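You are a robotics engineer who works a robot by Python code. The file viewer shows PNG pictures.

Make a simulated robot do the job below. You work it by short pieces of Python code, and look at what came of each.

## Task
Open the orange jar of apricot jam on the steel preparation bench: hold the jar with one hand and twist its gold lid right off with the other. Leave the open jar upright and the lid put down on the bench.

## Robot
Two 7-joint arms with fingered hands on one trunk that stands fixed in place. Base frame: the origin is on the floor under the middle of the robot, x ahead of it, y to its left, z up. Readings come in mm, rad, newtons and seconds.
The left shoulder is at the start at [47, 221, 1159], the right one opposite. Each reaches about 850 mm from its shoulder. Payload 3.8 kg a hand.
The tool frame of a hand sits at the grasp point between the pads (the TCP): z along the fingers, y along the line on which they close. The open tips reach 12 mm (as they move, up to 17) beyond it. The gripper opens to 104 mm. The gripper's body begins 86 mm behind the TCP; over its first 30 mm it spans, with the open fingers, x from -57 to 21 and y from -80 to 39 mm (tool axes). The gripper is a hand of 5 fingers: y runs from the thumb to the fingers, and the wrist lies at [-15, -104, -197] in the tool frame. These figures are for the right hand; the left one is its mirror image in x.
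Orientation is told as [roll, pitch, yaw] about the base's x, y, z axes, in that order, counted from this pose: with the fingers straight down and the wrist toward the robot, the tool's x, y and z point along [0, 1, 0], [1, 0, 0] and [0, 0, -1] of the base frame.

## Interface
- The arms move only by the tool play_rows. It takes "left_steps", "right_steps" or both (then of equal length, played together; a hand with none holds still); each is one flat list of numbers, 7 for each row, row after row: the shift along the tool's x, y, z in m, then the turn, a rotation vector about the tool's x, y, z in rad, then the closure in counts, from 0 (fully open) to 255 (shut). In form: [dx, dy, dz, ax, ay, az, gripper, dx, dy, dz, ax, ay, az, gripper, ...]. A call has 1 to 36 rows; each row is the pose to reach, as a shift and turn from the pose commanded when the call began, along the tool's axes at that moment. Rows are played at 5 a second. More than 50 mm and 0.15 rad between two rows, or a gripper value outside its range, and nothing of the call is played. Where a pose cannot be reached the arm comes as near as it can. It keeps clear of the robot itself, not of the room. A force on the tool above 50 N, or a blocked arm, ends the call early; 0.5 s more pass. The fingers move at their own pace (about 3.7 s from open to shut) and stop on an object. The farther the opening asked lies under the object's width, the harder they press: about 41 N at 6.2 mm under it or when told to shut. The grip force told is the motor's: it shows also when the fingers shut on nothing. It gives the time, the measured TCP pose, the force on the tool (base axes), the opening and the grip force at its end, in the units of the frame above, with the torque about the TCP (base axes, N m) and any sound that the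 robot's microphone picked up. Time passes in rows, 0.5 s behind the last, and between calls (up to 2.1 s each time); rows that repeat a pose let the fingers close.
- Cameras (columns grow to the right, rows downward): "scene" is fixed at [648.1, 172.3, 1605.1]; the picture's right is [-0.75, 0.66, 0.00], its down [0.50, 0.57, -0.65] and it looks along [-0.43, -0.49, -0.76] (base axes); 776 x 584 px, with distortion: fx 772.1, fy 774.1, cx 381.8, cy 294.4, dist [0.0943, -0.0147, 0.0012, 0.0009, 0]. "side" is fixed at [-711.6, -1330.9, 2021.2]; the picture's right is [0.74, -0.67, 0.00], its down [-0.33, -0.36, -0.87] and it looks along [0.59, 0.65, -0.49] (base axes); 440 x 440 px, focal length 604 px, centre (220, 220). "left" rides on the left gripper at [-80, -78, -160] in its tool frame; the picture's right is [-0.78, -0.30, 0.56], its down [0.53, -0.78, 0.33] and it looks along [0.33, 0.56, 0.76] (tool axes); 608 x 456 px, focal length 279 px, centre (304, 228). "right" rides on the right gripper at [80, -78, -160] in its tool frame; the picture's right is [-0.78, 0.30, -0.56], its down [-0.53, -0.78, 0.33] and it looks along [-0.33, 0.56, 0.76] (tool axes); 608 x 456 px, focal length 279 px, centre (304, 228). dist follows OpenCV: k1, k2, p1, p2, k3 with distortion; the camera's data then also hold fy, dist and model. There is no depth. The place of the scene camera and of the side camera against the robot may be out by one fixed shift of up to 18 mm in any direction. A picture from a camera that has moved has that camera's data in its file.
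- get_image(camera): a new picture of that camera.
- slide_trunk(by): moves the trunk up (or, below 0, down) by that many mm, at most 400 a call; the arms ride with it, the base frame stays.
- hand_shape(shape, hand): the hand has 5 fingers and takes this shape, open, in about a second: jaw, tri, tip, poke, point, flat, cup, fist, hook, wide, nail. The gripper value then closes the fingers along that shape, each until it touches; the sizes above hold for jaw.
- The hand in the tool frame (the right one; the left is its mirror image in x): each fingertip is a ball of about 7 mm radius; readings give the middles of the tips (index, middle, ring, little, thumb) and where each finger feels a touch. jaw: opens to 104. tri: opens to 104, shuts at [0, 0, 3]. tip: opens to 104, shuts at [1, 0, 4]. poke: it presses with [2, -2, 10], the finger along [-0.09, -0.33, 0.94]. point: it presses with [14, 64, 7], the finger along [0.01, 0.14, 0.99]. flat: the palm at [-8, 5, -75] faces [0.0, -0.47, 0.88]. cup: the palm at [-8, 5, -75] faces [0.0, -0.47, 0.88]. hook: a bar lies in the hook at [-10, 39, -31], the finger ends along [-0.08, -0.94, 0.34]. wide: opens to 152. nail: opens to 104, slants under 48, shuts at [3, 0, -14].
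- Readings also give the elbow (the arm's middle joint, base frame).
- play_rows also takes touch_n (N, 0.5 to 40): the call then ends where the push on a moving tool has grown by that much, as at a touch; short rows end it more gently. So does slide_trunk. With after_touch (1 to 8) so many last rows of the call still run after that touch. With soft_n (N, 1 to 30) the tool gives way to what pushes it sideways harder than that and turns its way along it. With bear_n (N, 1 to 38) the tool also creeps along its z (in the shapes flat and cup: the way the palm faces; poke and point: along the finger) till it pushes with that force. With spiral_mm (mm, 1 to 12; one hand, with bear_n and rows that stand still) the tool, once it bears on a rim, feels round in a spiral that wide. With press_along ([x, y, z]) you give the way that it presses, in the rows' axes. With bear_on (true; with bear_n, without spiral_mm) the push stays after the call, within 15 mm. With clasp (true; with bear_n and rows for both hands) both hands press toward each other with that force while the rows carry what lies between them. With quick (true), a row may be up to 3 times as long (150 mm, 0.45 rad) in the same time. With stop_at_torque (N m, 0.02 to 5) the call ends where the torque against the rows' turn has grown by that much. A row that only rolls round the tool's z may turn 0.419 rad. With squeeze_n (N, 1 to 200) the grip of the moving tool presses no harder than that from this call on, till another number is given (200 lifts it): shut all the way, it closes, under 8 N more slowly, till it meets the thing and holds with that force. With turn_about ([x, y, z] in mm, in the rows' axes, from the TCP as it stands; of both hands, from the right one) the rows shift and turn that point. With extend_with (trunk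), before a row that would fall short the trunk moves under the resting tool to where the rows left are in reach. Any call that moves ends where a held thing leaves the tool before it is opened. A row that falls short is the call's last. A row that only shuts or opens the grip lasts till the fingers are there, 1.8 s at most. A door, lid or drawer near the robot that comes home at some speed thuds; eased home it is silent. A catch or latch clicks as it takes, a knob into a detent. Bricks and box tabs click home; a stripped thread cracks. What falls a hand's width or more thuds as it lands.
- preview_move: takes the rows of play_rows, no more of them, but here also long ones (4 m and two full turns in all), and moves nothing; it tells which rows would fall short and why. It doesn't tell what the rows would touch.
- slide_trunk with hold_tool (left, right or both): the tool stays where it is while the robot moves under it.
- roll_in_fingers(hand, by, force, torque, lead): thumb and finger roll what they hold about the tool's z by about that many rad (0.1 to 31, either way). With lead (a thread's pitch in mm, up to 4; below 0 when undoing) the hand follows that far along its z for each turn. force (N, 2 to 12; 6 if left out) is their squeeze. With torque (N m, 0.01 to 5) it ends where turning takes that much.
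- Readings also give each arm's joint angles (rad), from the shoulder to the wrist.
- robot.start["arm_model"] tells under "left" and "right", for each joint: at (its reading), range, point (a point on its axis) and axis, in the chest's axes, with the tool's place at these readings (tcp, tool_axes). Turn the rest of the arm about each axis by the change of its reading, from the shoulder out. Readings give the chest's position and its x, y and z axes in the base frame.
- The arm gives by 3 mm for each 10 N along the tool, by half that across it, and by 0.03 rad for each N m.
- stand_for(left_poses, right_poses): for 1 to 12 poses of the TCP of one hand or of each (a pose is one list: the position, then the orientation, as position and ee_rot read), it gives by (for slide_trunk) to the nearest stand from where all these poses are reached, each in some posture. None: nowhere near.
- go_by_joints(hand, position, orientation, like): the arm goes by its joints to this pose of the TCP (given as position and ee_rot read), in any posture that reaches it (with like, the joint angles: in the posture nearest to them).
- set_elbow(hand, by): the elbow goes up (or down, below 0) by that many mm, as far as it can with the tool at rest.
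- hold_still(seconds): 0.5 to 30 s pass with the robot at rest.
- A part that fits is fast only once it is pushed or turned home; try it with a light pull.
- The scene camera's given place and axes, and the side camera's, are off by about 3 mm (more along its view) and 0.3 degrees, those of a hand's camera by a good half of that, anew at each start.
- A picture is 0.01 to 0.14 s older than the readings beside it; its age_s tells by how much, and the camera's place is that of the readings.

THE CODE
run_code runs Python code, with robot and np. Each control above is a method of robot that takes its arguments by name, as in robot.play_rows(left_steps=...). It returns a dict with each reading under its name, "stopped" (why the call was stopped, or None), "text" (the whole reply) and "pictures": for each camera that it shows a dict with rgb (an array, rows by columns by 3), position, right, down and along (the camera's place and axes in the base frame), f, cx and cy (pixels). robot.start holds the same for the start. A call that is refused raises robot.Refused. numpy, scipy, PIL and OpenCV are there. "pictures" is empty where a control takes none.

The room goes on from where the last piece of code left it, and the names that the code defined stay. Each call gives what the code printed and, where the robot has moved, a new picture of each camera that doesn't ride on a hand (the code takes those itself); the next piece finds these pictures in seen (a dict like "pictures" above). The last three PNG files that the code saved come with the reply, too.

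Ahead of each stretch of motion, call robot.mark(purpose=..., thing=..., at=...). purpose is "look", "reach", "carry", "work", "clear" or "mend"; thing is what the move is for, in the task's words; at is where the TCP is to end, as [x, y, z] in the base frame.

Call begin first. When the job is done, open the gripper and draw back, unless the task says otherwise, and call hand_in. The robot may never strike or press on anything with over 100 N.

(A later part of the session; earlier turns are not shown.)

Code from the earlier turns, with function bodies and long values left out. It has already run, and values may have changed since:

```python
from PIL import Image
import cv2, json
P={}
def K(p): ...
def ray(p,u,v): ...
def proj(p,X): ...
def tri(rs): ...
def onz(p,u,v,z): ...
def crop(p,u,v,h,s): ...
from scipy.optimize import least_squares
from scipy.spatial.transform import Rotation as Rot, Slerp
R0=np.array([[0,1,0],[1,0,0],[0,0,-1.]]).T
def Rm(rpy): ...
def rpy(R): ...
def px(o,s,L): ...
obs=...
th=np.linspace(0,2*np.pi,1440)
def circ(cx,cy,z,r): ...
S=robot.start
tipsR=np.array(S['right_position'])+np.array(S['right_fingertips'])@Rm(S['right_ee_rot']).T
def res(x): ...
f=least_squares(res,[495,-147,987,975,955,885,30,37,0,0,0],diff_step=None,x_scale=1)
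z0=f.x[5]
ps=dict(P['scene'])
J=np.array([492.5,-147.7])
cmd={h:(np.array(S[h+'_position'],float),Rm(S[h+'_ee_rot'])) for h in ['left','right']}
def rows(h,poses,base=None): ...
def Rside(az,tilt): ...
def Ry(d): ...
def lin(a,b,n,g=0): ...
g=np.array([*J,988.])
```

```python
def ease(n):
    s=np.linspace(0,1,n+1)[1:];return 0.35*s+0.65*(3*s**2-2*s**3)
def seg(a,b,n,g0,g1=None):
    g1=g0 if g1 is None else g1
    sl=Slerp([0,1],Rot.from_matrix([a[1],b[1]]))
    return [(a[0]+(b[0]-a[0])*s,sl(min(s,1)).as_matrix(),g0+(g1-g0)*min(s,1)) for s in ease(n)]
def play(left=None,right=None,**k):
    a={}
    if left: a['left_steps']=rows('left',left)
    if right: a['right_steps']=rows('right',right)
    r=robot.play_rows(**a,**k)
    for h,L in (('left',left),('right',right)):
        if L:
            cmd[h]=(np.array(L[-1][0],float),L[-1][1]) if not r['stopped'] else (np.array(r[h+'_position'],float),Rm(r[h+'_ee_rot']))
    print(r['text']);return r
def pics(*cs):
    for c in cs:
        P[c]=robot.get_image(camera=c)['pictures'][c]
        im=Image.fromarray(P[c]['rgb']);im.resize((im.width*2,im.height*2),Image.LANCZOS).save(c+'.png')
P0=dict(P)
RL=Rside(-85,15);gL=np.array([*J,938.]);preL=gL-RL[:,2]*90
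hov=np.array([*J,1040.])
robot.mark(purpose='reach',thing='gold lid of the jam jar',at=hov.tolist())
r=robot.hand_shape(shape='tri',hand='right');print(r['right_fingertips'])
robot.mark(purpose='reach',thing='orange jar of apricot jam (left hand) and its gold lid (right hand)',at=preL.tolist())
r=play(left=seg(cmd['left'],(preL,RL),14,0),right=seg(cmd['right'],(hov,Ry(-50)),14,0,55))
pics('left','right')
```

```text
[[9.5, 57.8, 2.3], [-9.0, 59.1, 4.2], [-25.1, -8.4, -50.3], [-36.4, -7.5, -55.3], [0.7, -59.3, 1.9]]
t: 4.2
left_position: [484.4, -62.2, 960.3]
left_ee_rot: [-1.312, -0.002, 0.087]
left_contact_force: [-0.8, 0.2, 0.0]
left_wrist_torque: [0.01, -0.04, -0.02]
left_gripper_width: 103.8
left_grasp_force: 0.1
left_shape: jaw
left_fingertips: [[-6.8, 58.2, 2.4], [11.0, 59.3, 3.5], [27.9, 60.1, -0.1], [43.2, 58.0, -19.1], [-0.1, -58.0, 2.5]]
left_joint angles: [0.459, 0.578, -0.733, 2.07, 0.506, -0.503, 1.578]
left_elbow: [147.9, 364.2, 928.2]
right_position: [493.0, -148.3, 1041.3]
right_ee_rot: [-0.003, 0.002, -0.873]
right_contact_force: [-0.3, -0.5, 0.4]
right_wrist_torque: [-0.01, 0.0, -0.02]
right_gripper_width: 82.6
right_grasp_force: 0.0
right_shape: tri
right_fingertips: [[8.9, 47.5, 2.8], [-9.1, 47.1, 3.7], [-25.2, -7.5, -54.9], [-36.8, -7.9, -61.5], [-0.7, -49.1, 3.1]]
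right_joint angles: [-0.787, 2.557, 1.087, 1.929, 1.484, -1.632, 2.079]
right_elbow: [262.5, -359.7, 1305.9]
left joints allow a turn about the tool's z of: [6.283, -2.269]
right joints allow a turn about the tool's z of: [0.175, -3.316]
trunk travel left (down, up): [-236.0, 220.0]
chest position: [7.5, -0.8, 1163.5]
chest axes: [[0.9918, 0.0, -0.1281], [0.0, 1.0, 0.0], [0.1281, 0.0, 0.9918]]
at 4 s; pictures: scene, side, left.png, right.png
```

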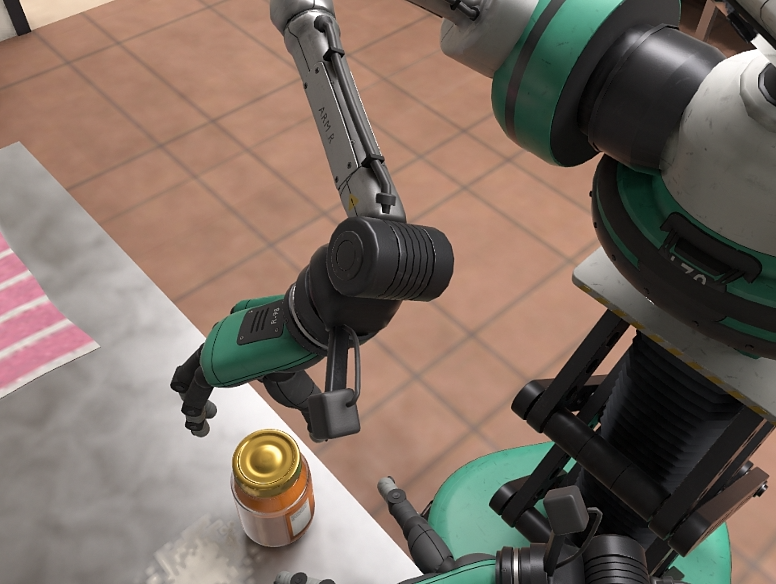

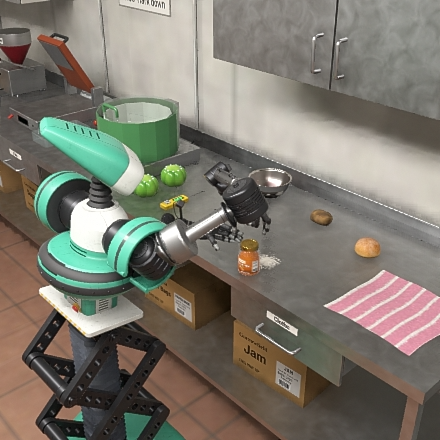

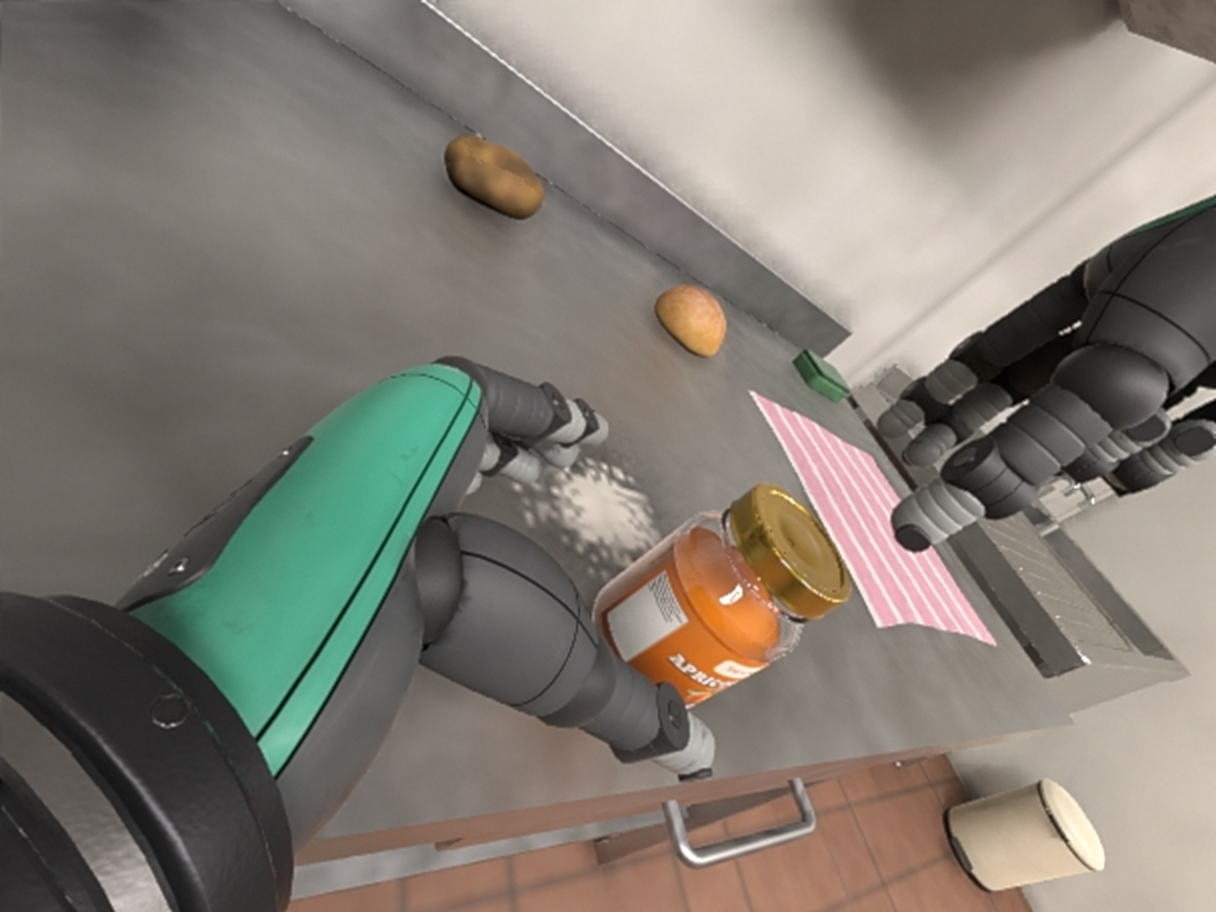

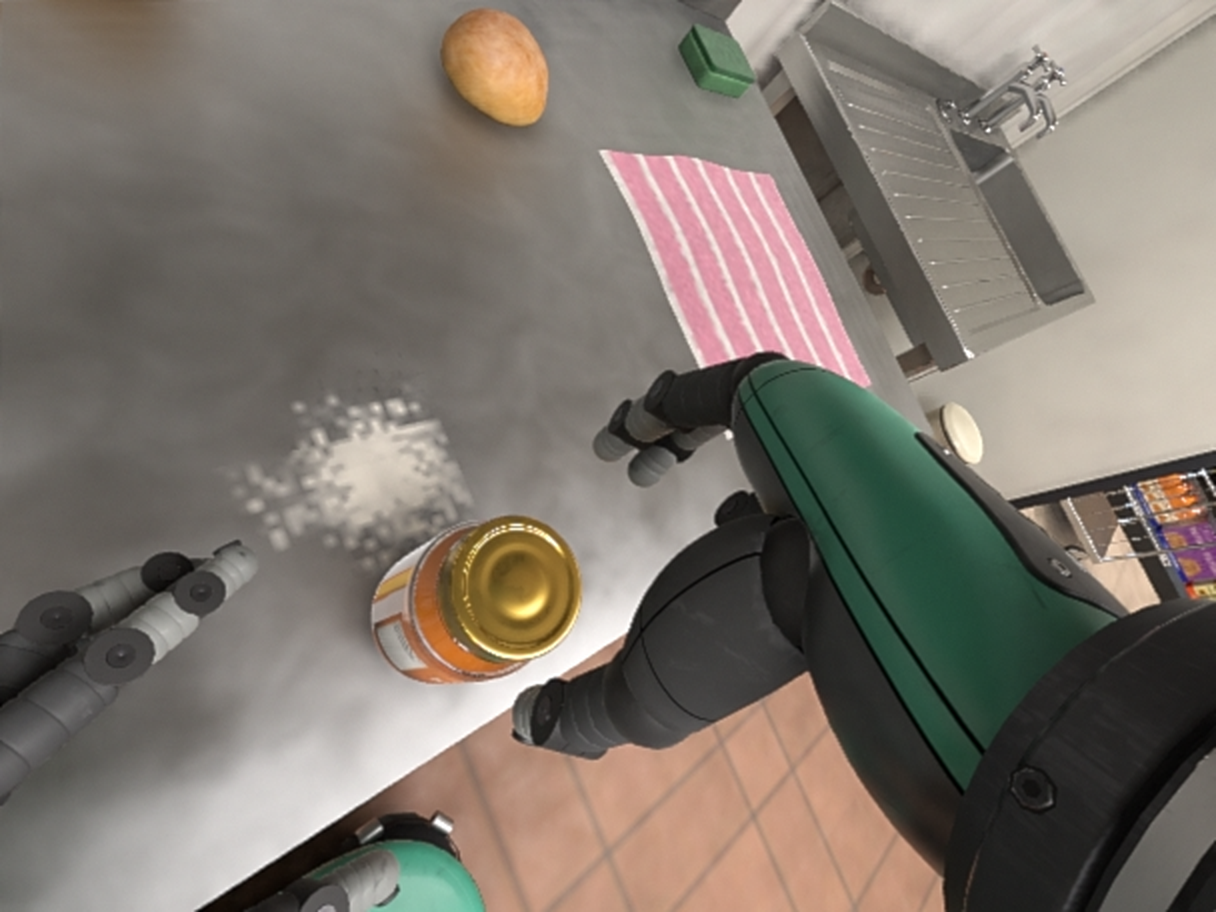

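```python
from PIL import ImageDraw
def over(c,circs,h=65,s=8,ctr=None,pts=[]):
    p=P[c];u,v=proj(p,np.array(ctr if ctr is not None else [*J,950.]))[0].astype(int)
    im=crop(p,u,v,h,s);d=ImageDraw.Draw(im)
    for cc in circs:
        for q in (proj(p,circ(*cc)[::15])+0.5-[u-h,v-h])*s: d.ellipse([q[0]-2,q[1]-2,q[0]+2,q[1]+2],fill=(0,255,255))
    for X in pts:
        q=(proj(p,np.array(X,float))[0]+0.5-[u-h,v-h])*s; d.ellipse([q[0]-5,q[1]-5,q[0]+5,q[1]+5],fill=(255,0,0))
    im.save('o_'+c+'.png');return (u-h,v-h)
M=[(*J,988.2,29.6),(*J,974.1,29.6),(*J,954.3,35.8),(*J,887.2,35.8)]
print(over('left',M),over('right',M))
print(tri([ray(P['left'],401,271),ray(P['right'],260,292.5),ray(P0['right'],163,169)]))
print(tri([ray(P['left'],374.5,195),ray(P['right'],299.5,75),ray(P0['right'],340.5,174.5)]))
print(tri([ray(P['left'],438.5,313.5),ray(P0['right'],303,274)]))
print(tri([ray(P['right'],139.5,269.5),ray(P0['left'],494,211),ray(P0['right'],146.5,142)]))
```

```text
(np.int64(303), np.int64(224)) (np.int64(177), np.int64(234))
(array([ 491.75857433, -147.70857714,  986.53425155]), [np.float64(1.3882268267549922), np.float64(1.453921974309641), np.float64(0.9179842930402188)])
(array([ 827.82511307, -451.87872619,  883.4182371 ]), [np.float64(0.20588398383847684), np.float64(1.2442450403194665), np.float64(1.0969671228864946)])
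(array([ 523.24936498, -442.82256408,  881.80387776]), [np.float64(0.09499533520494861), np.float64(0.09499533520504684)])
(array([556.95088901, -86.81437349, 906.90725121]), [np.float64(1.7738931207400972), np.float64(5.192269557999756), np.float64(6.704048834351994)])
at 4 s; pictures: o_left.png, o_right.png
```

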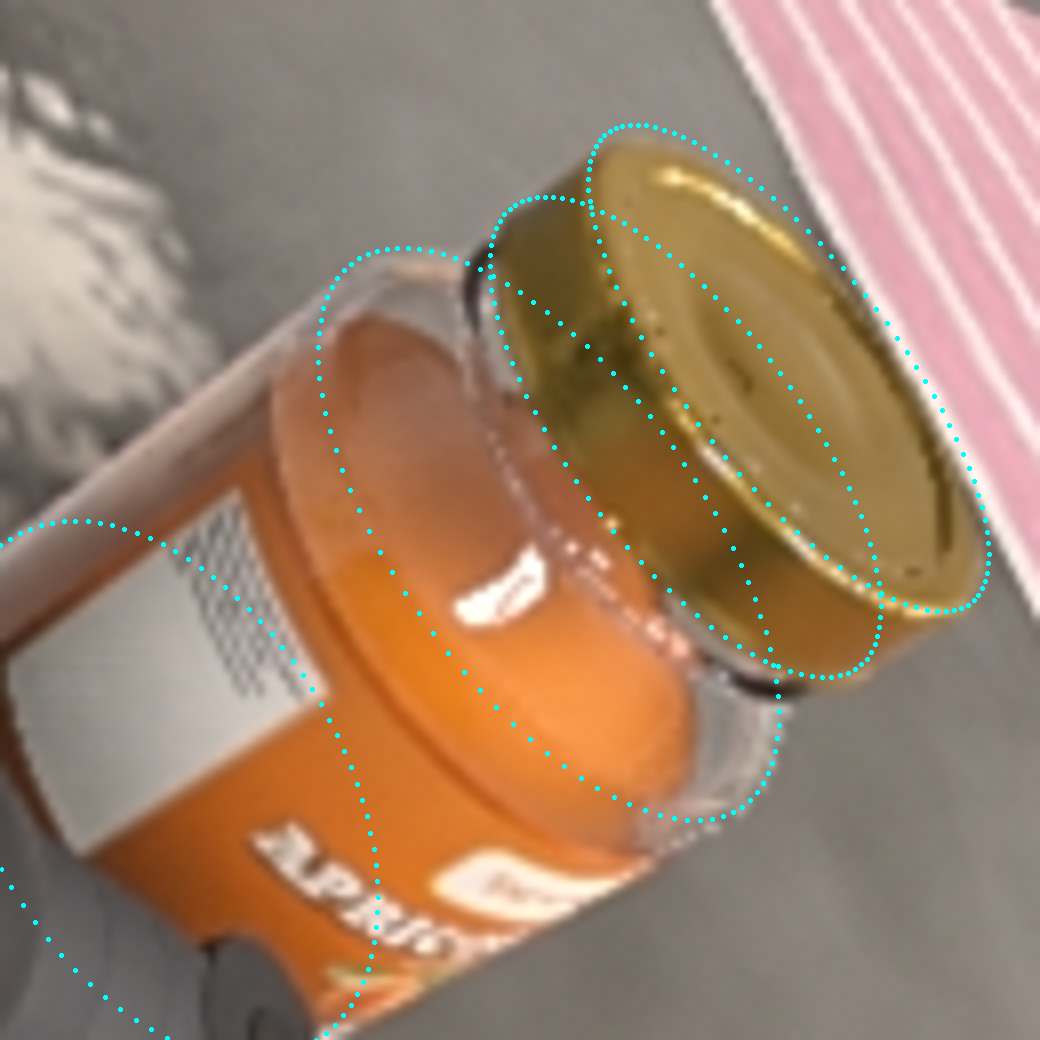

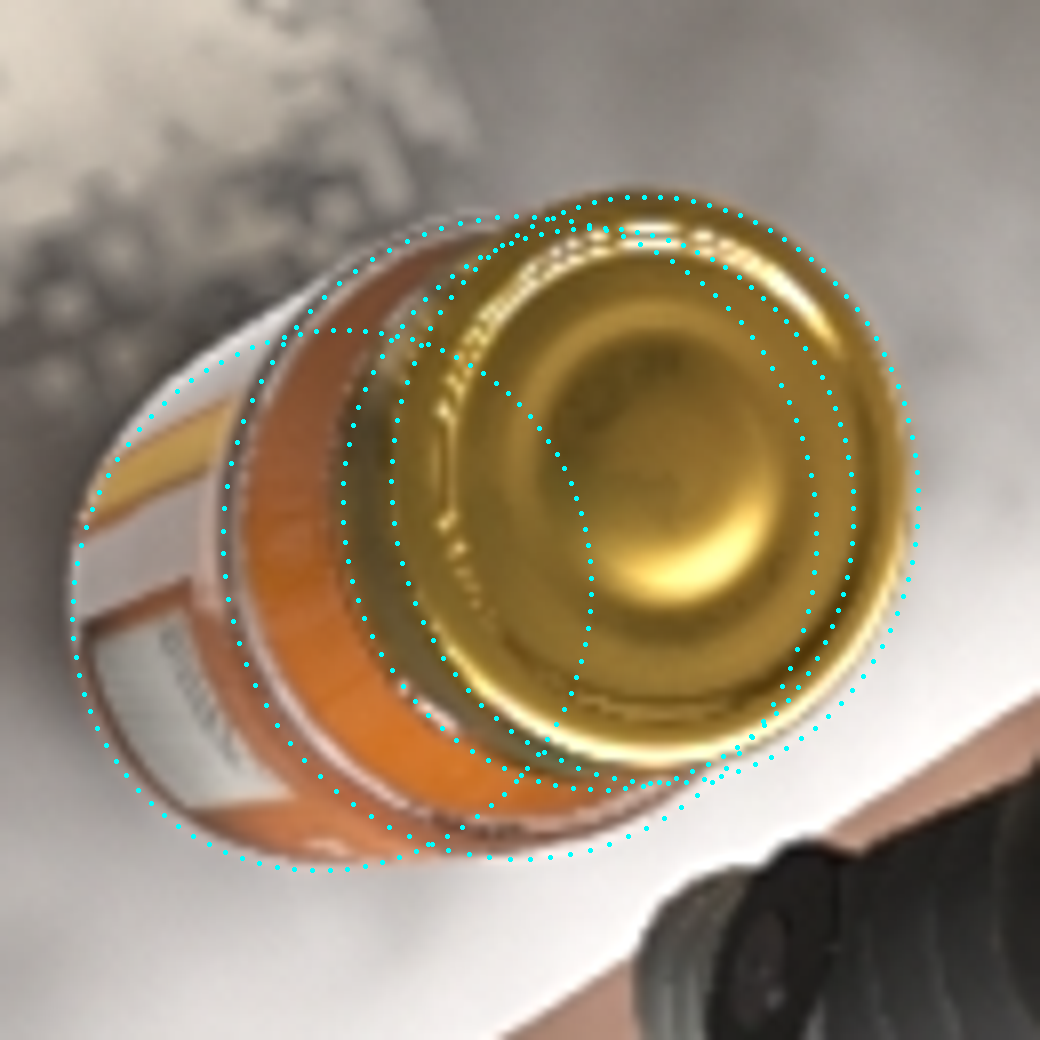

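```python
J=np.array([492.3,-147.7]);ZB=882.
gL=np.array([*J,937.])
robot.mark(purpose='reach',thing='orange jar of apricot jam',at=gL.tolist())
L=seg(cmd['left'],(gL,RL),7,0,20)+[(gL,RL,50),(gL,RL,70),(gL,RL,255),(gL,RL,255)]
r=play(left=L)
pics('left','right')
M=[(*J,987,29.6),(*J,973.5,29.6),(*J,954.3,35.8),(*J,887.2,35.8)]
print(over('left',M,h=90,s=6),over('right',M,h=90,s=6))
```

```text
t: 8.1
left_position: [491.8, -148.4, 935.6]
left_ee_rot: [-1.307, -0.002, 0.084]
left_contact_force: [0.2, 0.1, -0.1]
left_mean force: [0.27, -0.07, 0.05]
left_wrist_torque: [0.12, -0.03, -0.04]
left_gripper_width: 54.7
left_grasp_force: 41.3
left_shape: jaw
left_fingertips: [[-6.3, 39.9, 5.8], [10.6, 42.1, 2.4], [29.1, 40.8, 0.1], [42.9, 36.0, -11.8], [-0.5, -36.0, 3.3]]
left_touch: [[-6.3, 38.1, -0.8], [11.3, 37.9, 2.9], [27.6, 37.2, 0.6], [41.7, 32.7, -10.0], [0.1, -31.8, -1.9]]
left_joint angles: [0.464, 0.267, -0.805, 1.869, 0.302, -0.532, 1.548]
left_elbow: [161.2, 280.3, 896.5]
right_position: [494.0, -146.7, 1040.5]
right_ee_rot: [-0.003, 0.003, -0.873]
right_contact_force: [-1.0, 0.7, -0.2]
right_mean force: [-0.17, -0.33, 0.21]
right_wrist_torque: [-0.04, -0.01, -0.05]
right_gripper_width: 82.5
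right_grasp_force: 0.1
right_shape: tri
right_fingertips: [[8.9, 47.5, 2.8], [-9.2, 47.9, 4.3], [-25.2, -7.5, -54.9], [-36.8, -7.9, -61.5], [-0.7, -49.1, 3.1]]
right_joint angles: [-0.787, 2.559, 1.086, 1.929, 1.484, -1.628, 2.079]
right_elbow: [262.5, -359.7, 1305.9]
left joints allow a turn about the tool's z of: [5.76, -2.269]
trunk travel left (down, up): [-236.0, 220.0]
chest position: [7.4, -0.9, 1163.5]
chest axes: [[0.9918, 0.0001, -0.128], [0.0, 1.0, 0.0001], [0.128, -0.0001, 0.9918]]
(np.int64(230), np.int64(177)) (np.int64(155), np.int64(209))
at 8 s; pictures: scene, side, right.png, o_left.png, o_right.png
```

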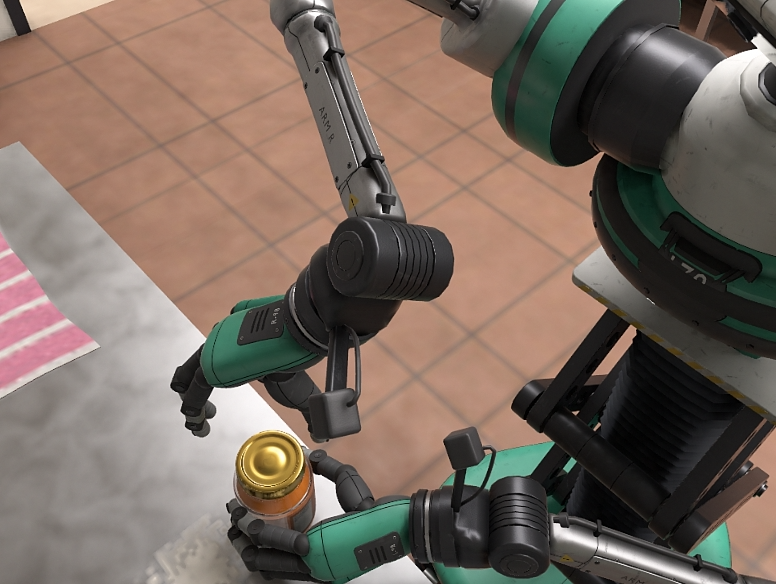

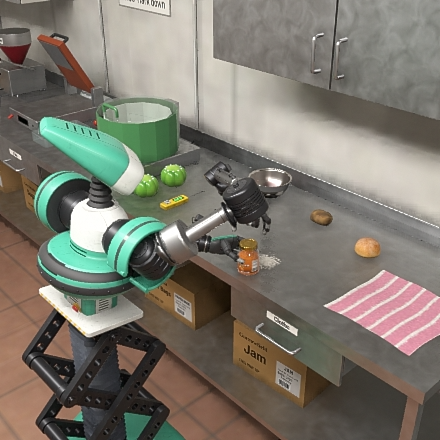

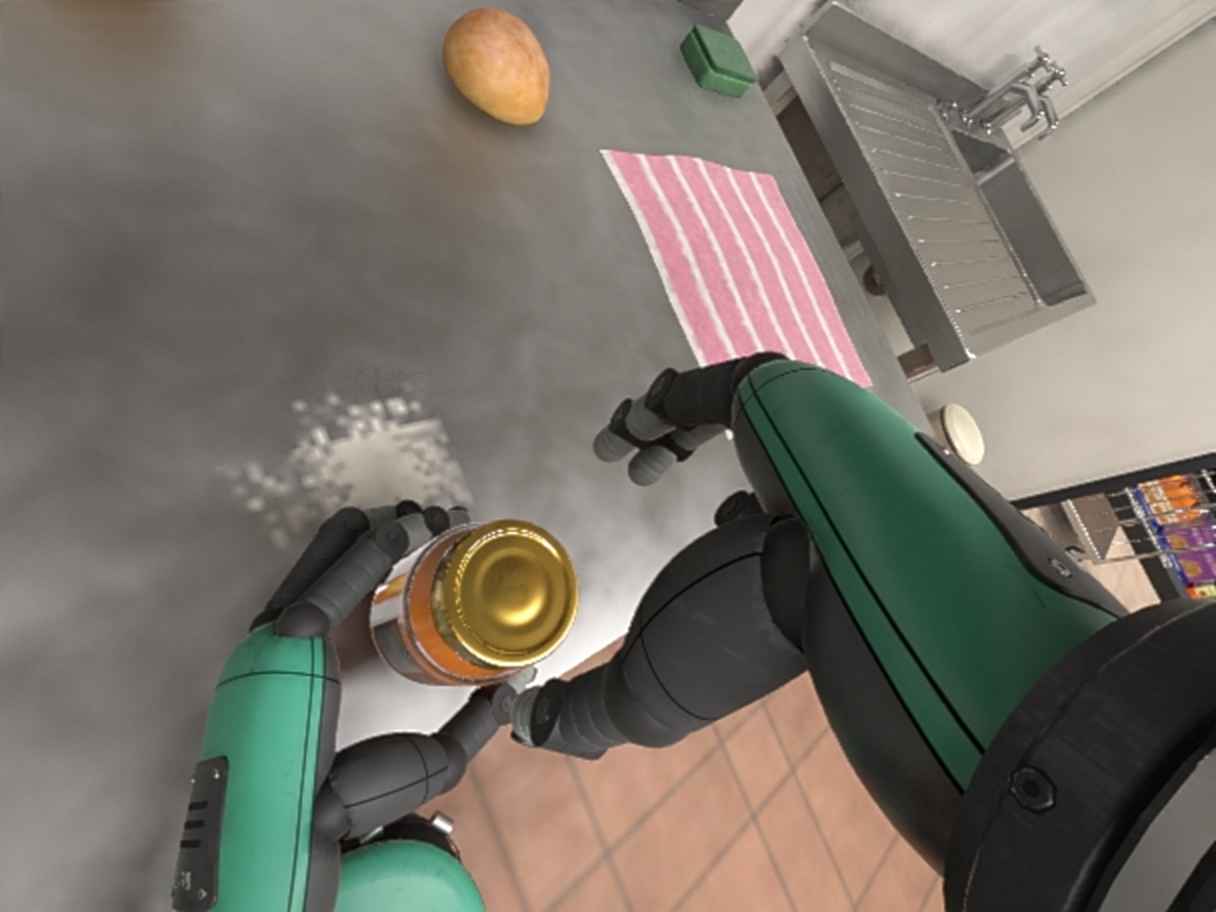

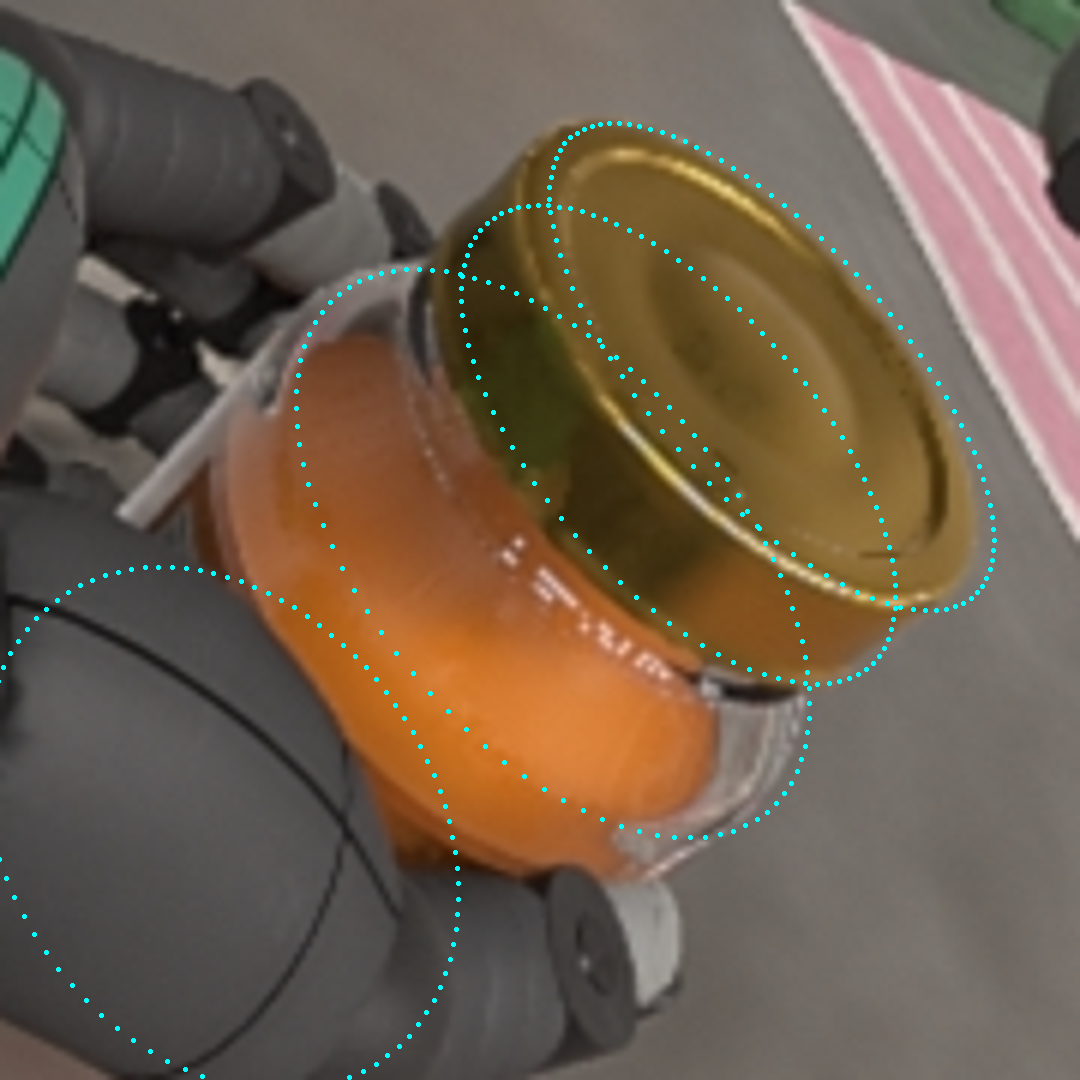

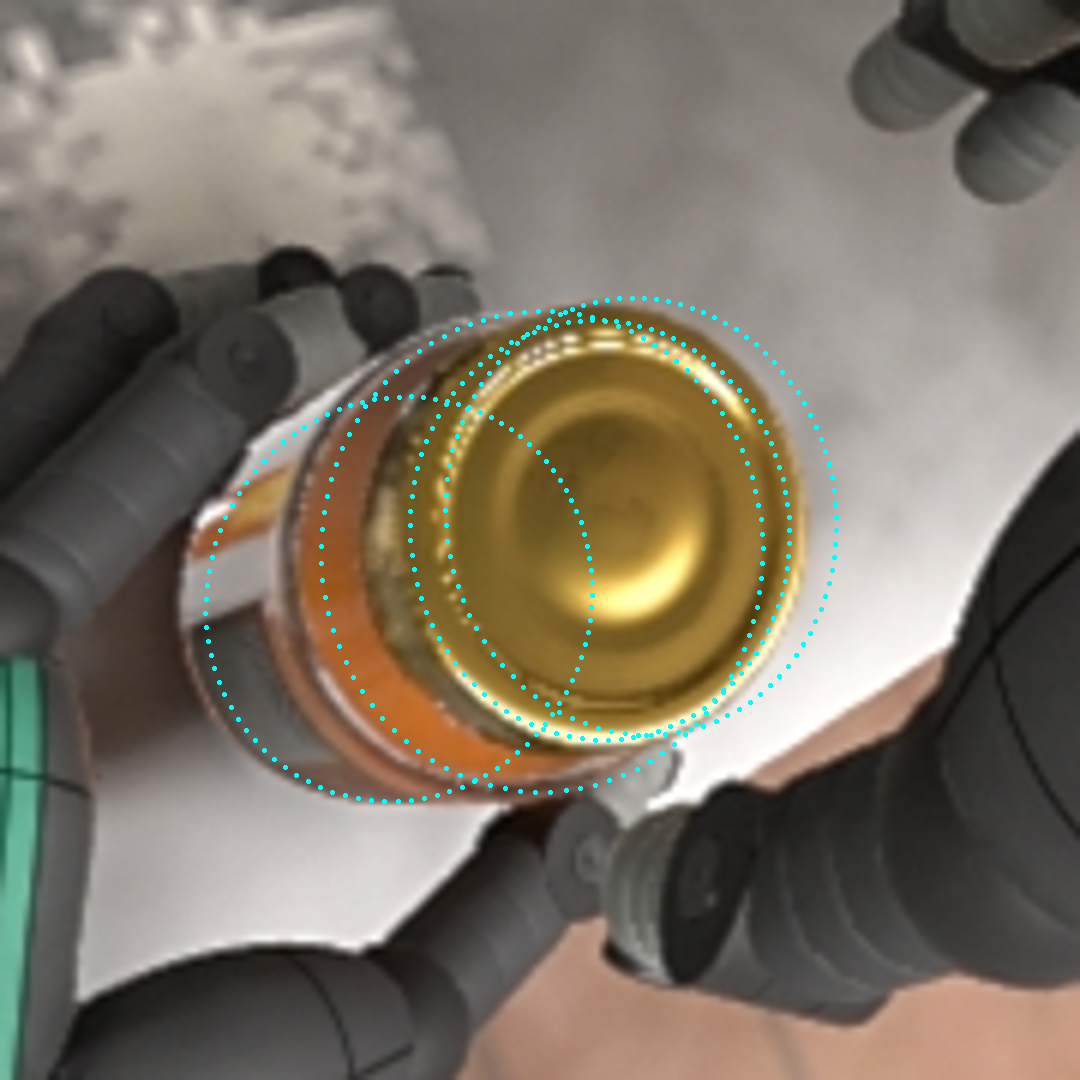

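```python
P['scene']=seen['scene']
def shift(a,b,u,v,h):
    A=cv2.resize(a['rgb'][v-h:v+h,u-h:u+h],None,fx=8,fy=8,interpolation=cv2.INTER_CUBIC)
    B=cv2.resize(b['rgb'][v-h-12:v+h+12,u-h-12:u+h+12],None,fx=8,fy=8,interpolation=cv2.INTER_CUBIC)
    m=cv2.matchTemplate(B,A,cv2.TM_CCOEFF_NORMED);_,s,_,l=cv2.minMaxLoc(m);return np.array(l)/8-12,s
d,s=shift(P0['scene'],P['scene'],266,458,30);print(d,s,onz(ps,266+d[0],458+d[1],987)-onz(ps,266,458,987))
print(tri([ray(P['left'],230+750/6-.5,177+345/6-.5),ray(P['right'],155+612/6-.5,209+517/6-.5)]))
print(onz(P['right'],155+612/6-.5,209+517/6-.5,986.5))
```

```text
[3.75  1.875] 0.9394115805625916 [-1.37531113  3.63580941  0.        ]
(array([ 492.83886115, -142.82600391,  985.87247143]), [np.float64(1.1645040722266546), np.float64(1.164504072226713)])
[ 493.63029337 -141.51758722  986.5       ]
at 8 s; pictures: none, as the robot has not moved
```

```python
J=np.array([491.5,-143.6]);gR=np.array([*J,982.5])
robot.mark(purpose='reach',thing='gold lid',at=gR.tolist())
R_=Ry(-50)
L=seg(cmd['right'],(gR,R_),6,55,62)+[(gR,R_,95),(gR,R_,255),(gR,R_,255)]
r=play(right=L)
pics('left','right')
```

```text
t: 11.8
left_position: [491.8, -148.5, 935.6]
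left_ee_rot: [-1.307, -0.002, 0.084]
left_contact_force: [0.4, -1.1, 0.4]
left_mean force: [0.79, -0.05, 0.02]
left_wrist_torque: [0.07, 0.01, -0.05]
left_gripper_width: 54.4
left_grasp_force: 40.9
left_shape: jaw
left_fingertips: [[-6.8, 39.6, 4.5], [10.6, 42.1, 2.4], [26.4, 40.6, 0.7], [42.7, 35.9, -12.0], [-0.7, -36.2, 3.5]]
left_touch: [[-5.7, 37.8, -1.3], [10.3, 38.1, 3.4], [26.8, 37.3, 1.4], [40.8, 32.0, -9.3], [0.1, -31.6, -1.4]]
left_joint angles: [0.466, 0.267, -0.803, 1.871, 0.302, -0.536, 1.55]
left_elbow: [162.6, 277.1, 894.6]
right_position: [492.4, -142.6, 982.8]
right_ee_rot: [-0.001, 0.002, -0.872]
right_contact_force: [-0.7, 0.2, -0.1]
right_mean force: [-0.17, 0.31, 0.06]
right_wrist_torque: [0.03, 0.01, 0.0]
right_gripper_width: 43.5
right_grasp_force: 41.1
right_shape: tri
right_fingertips: [[9.3, 35.0, 3.8], [-9.7, 35.3, 3.7], [-25.5, -5.1, -65.1], [-37.2, -6.5, -70.1], [-0.3, -32.2, 3.0]]
right_touch: [[8.1, 32.2, 4.1], [-7.8, 30.6, 3.9], -, -, [-0.3, -28.7, 1.3]]
right_joint angles: [-0.937, 2.56, 1.098, 1.955, 1.36, -1.616, 2.168]
right_elbow: [278.6, -359.5, 1271.6]
right joints allow a turn about the tool's z of: [0.175, -3.316]
trunk travel left (down, up): [-236.0, 220.0]
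chest position: [7.3, -0.0, 1162.7]
chest axes: [[0.9916, 0.0, -0.129], [0.0, 1.0, 0.0], [0.129, 0.0, 0.9916]]
at 12 s; pictures: scene, side, left.png, right.png
```

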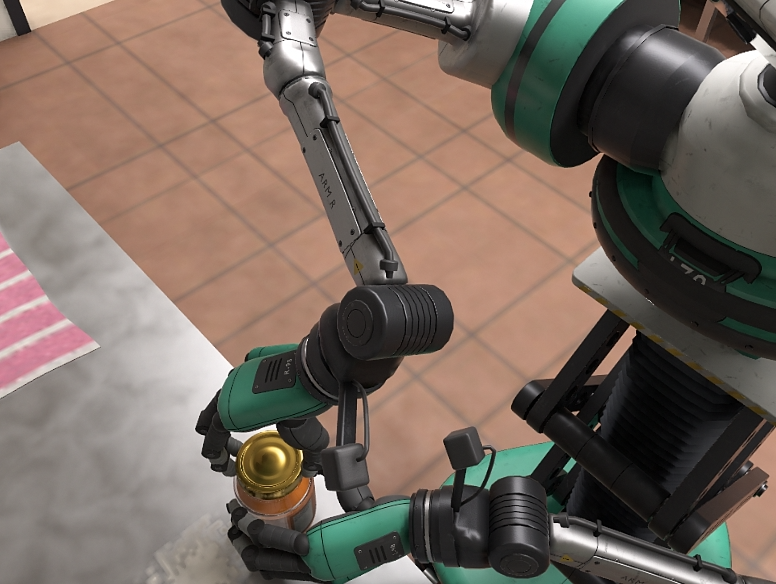

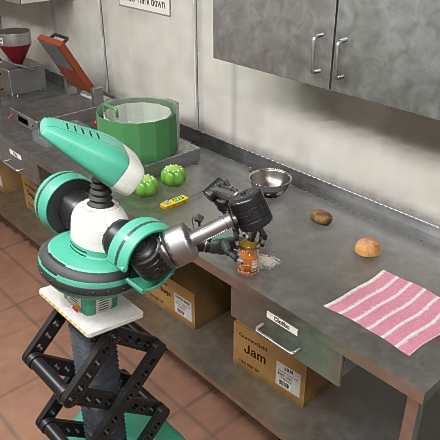

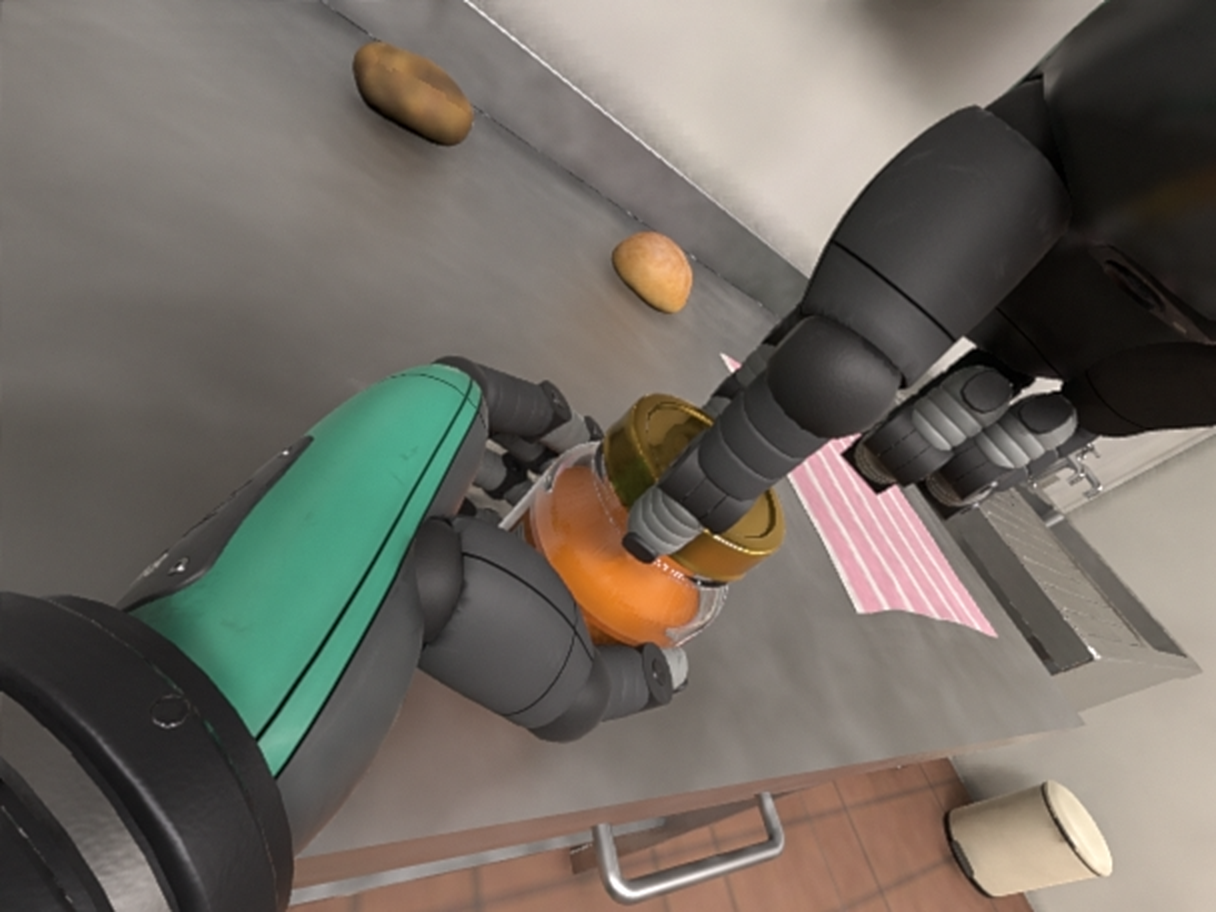

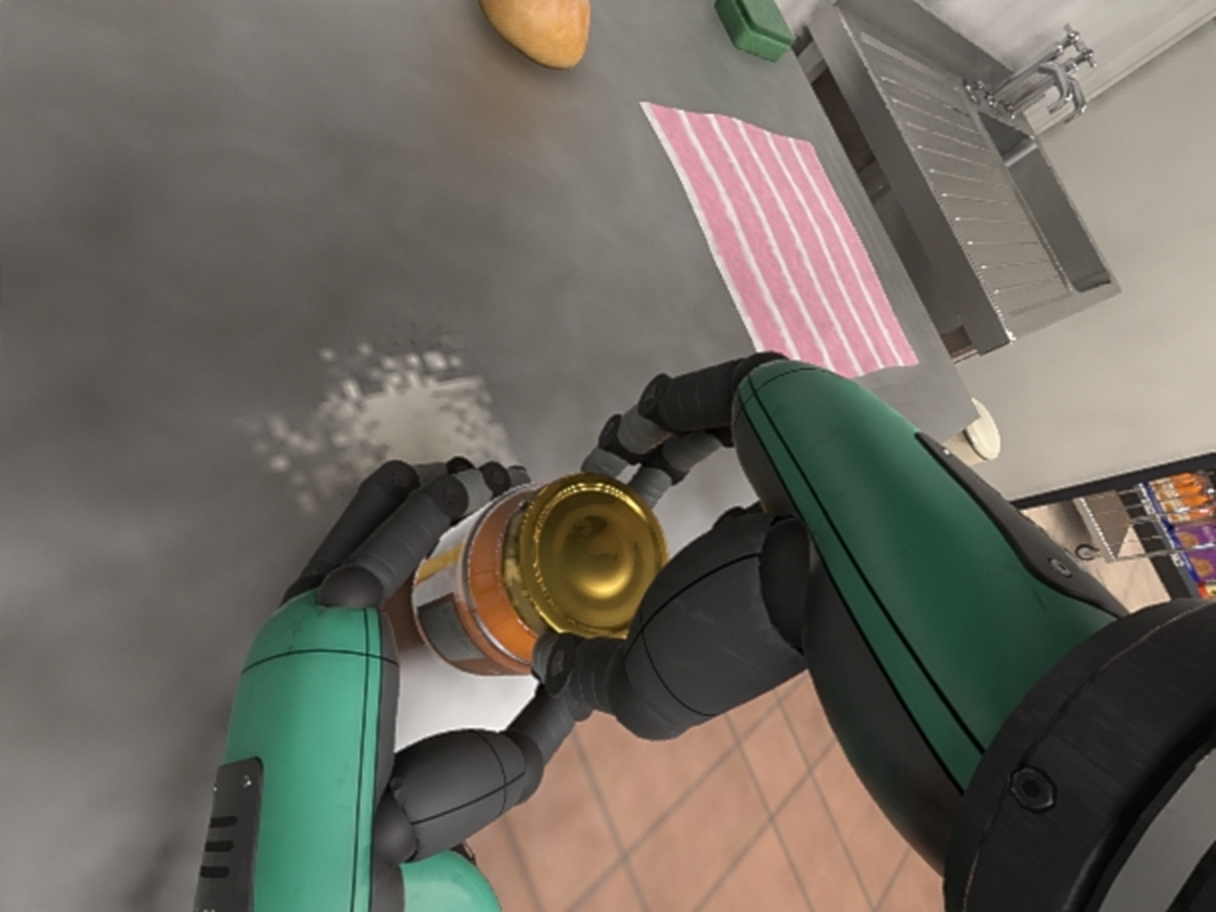

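```python
P1=dict(P)
def twist(y0,y1,z0,n,pitch=3.5,g=255):
    return [(np.array([*J,z0+pitch*(y1-y0)*s/360]),Ry(y0+(y1-y0)*s),g) for s in ease(n)]
print(robot.preview_move(right_steps=rows('right',twist(-50,129,982.5,20)))['text'])
robot.mark(purpose='work',thing='gold lid',at=[*J,983.])
r=play(right=twist(-50,-10,982.5,8))
pics('left','right')
```

```text
every row is in reach
right fingertips at the last pose, as now bent (base frame): [[463.0, -122.0, 981.0], [478.0, -110.0, 982.0], [515.0, -132.0, 1050.0], [524.0, -125.0, 1055.0], [512.0, -168.0, 982.0]]
t: 13.8
left_position: [491.6, -148.7, 936.3]
left_ee_rot: [-1.306, -0.007, 0.125]
left_contact_force: [-2.6, -2.2, 1.4]
left_wrist_torque: [0.24, -0.18, 1.22]
left_gripper_width: 52.5
left_grasp_force: 41.5
left_shape: jaw
left_fingertips: [[-5.2, 38.7, 4.0], [11.6, 40.8, 3.3], [26.6, 40.5, -1.3], [41.5, 37.6, -13.1], [-1.5, -36.4, 3.2]]
left_touch: [[-5.0, 36.3, 2.0], [10.9, 36.4, 2.2], [27.7, 36.9, 0.4], [40.8, 32.2, -11.4], [-1.8, -32.6, -3.2]]
left_joint angles: [0.426, 0.232, -0.78, 1.881, 0.227, -0.557, 1.566]
left_elbow: [152.9, 268.3, 889.1]
right_position: [492.3, -144.3, 984.3]
right_ee_rot: [0.0, -0.005, -0.211]
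right_contact_force: [1.9, 1.5, -0.8]
right_wrist_torque: [-0.05, 0.01, -1.18]
right_gripper_width: 43.0
right_grasp_force: 40.9
right_shape: tri
right_fingertips: [[4.5, 34.5, 4.6], [-11.2, 31.6, 2.8], [-25.2, -4.7, -65.8], [-37.2, -4.6, -71.5], [14.8, -29.8, 2.0]]
right_touch: [[5.1, 31.1, 3.6], [-9.1, 28.9, 2.7], -, -, [13.3, -26.9, 2.3]]
right_joint angles: [-0.895, 2.307, 1.058, 2.142, 1.154, -1.255, 1.592]
right_elbow: [237.4, -420.0, 1259.9]
right joints allow a turn about the tool's z of: [0.873, -2.618]
trunk travel left (down, up): [-236.0, 220.0]
chest position: [6.7, -0.4, 1165.0]
chest axes: [[0.9918, -0.0001, -0.128], [0.0001, 1.0, 0.0001], [0.128, -0.0001, 0.9918]]
at 14 s; pictures: scene, side, left.png, right.png
```

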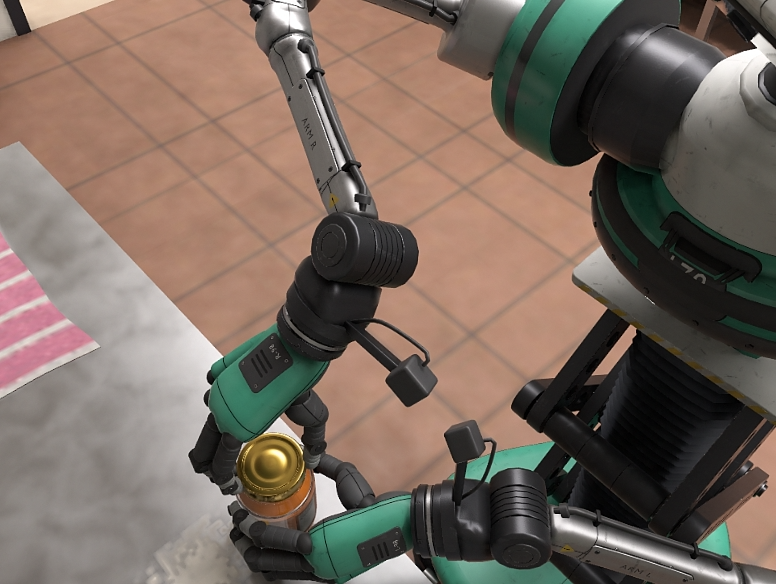

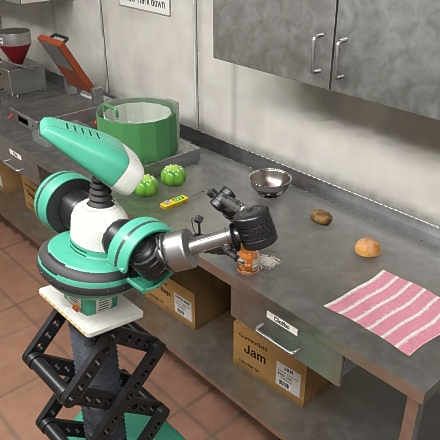

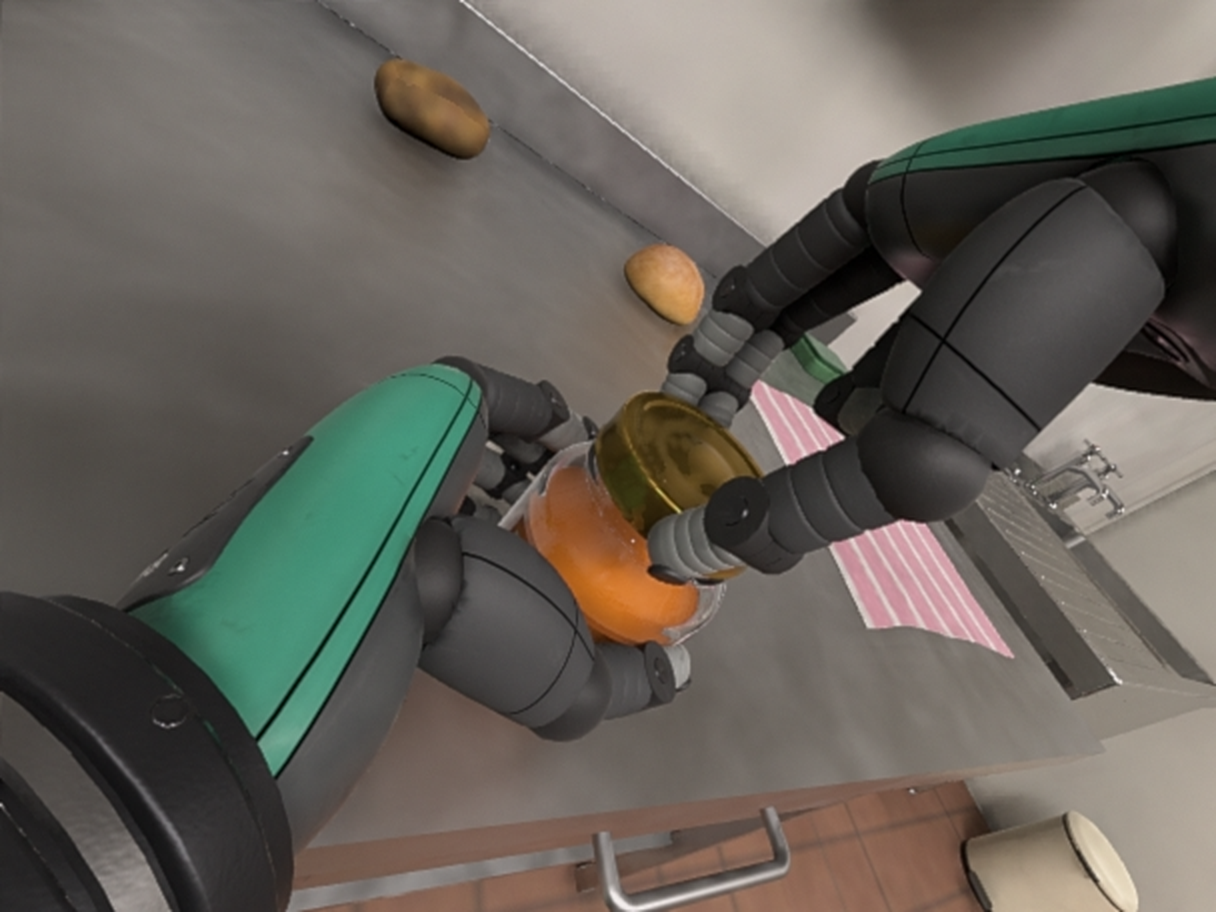

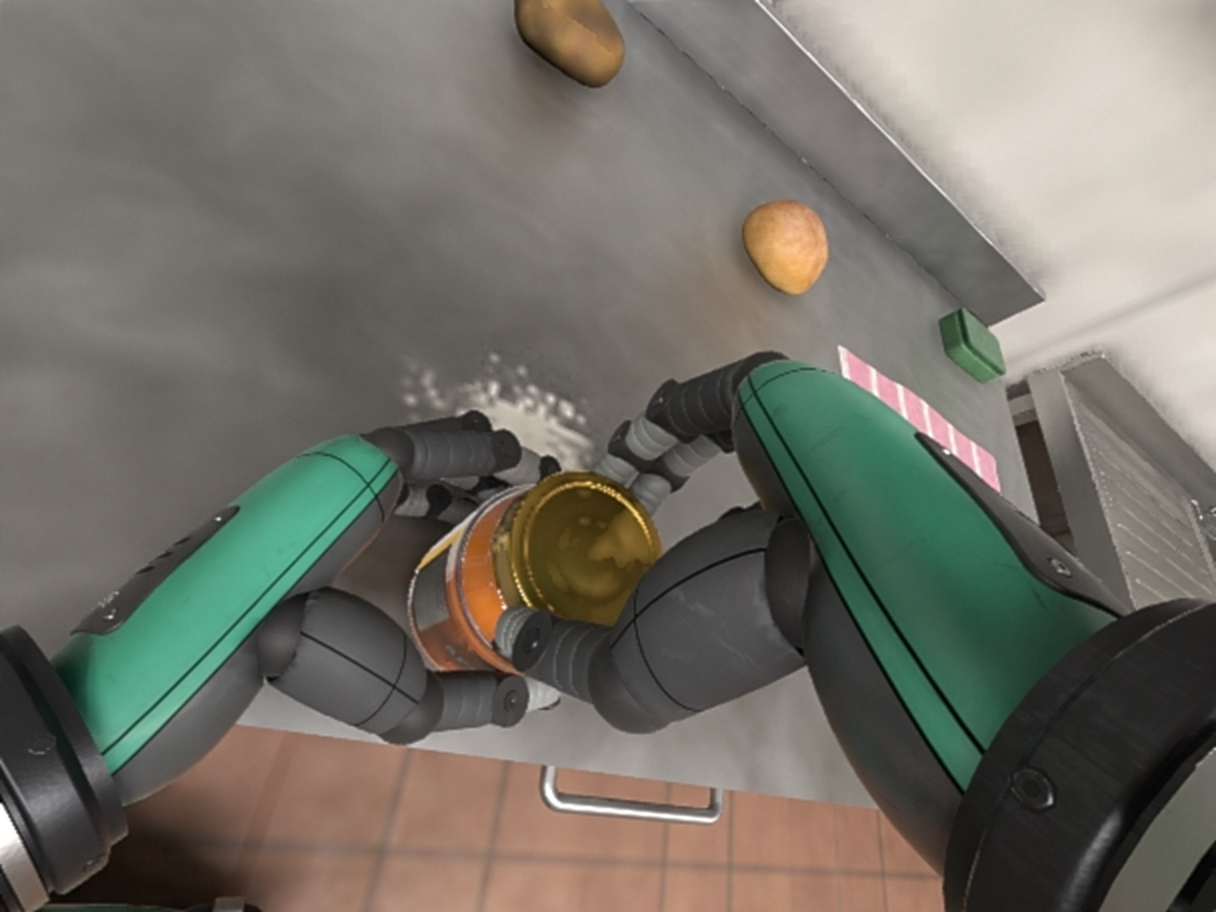

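```python
def unwrap(p,c,r=35.8,z=(882,960),a=(0,360),s=3):
    A,Z=np.meshgrid(np.radians(np.arange(a[0]*s,a[1]*s)/s),np.arange(z[1]*3,z[0]*3,-1)/3)
    X=np.stack([c[0]+r*np.cos(A),c[1]+r*np.sin(A),Z],-1)
    q=proj(p,X.reshape(-1,3)).reshape(*A.shape,2).astype(np.float32)
    im=cv2.remap(p['rgb'],q[...,0],q[...,1],cv2.INTER_CUBIC)
    vis=((p['position'][0]-X[...,0])*np.cos(A)+(p['position'][1]-X[...,1])*np.sin(A))>0
    im[~vis]=0;im[:8,::30]=255;im[:20,::90]=255
    return im
def sc(p): q=dict(p);q['position']=np.array(p['position'])+f.x[8:11];return q
ims=[unwrap(P1['right'],J),unwrap(P['right'],J+[0,2]),unwrap(sc(P1['scene']),J),unwrap(sc(seen['scene']),J+[0,2])]
Image.fromarray(np.vstack(ims)).save('u.png')
```

```text
at 14 s; pictures: u.png
```

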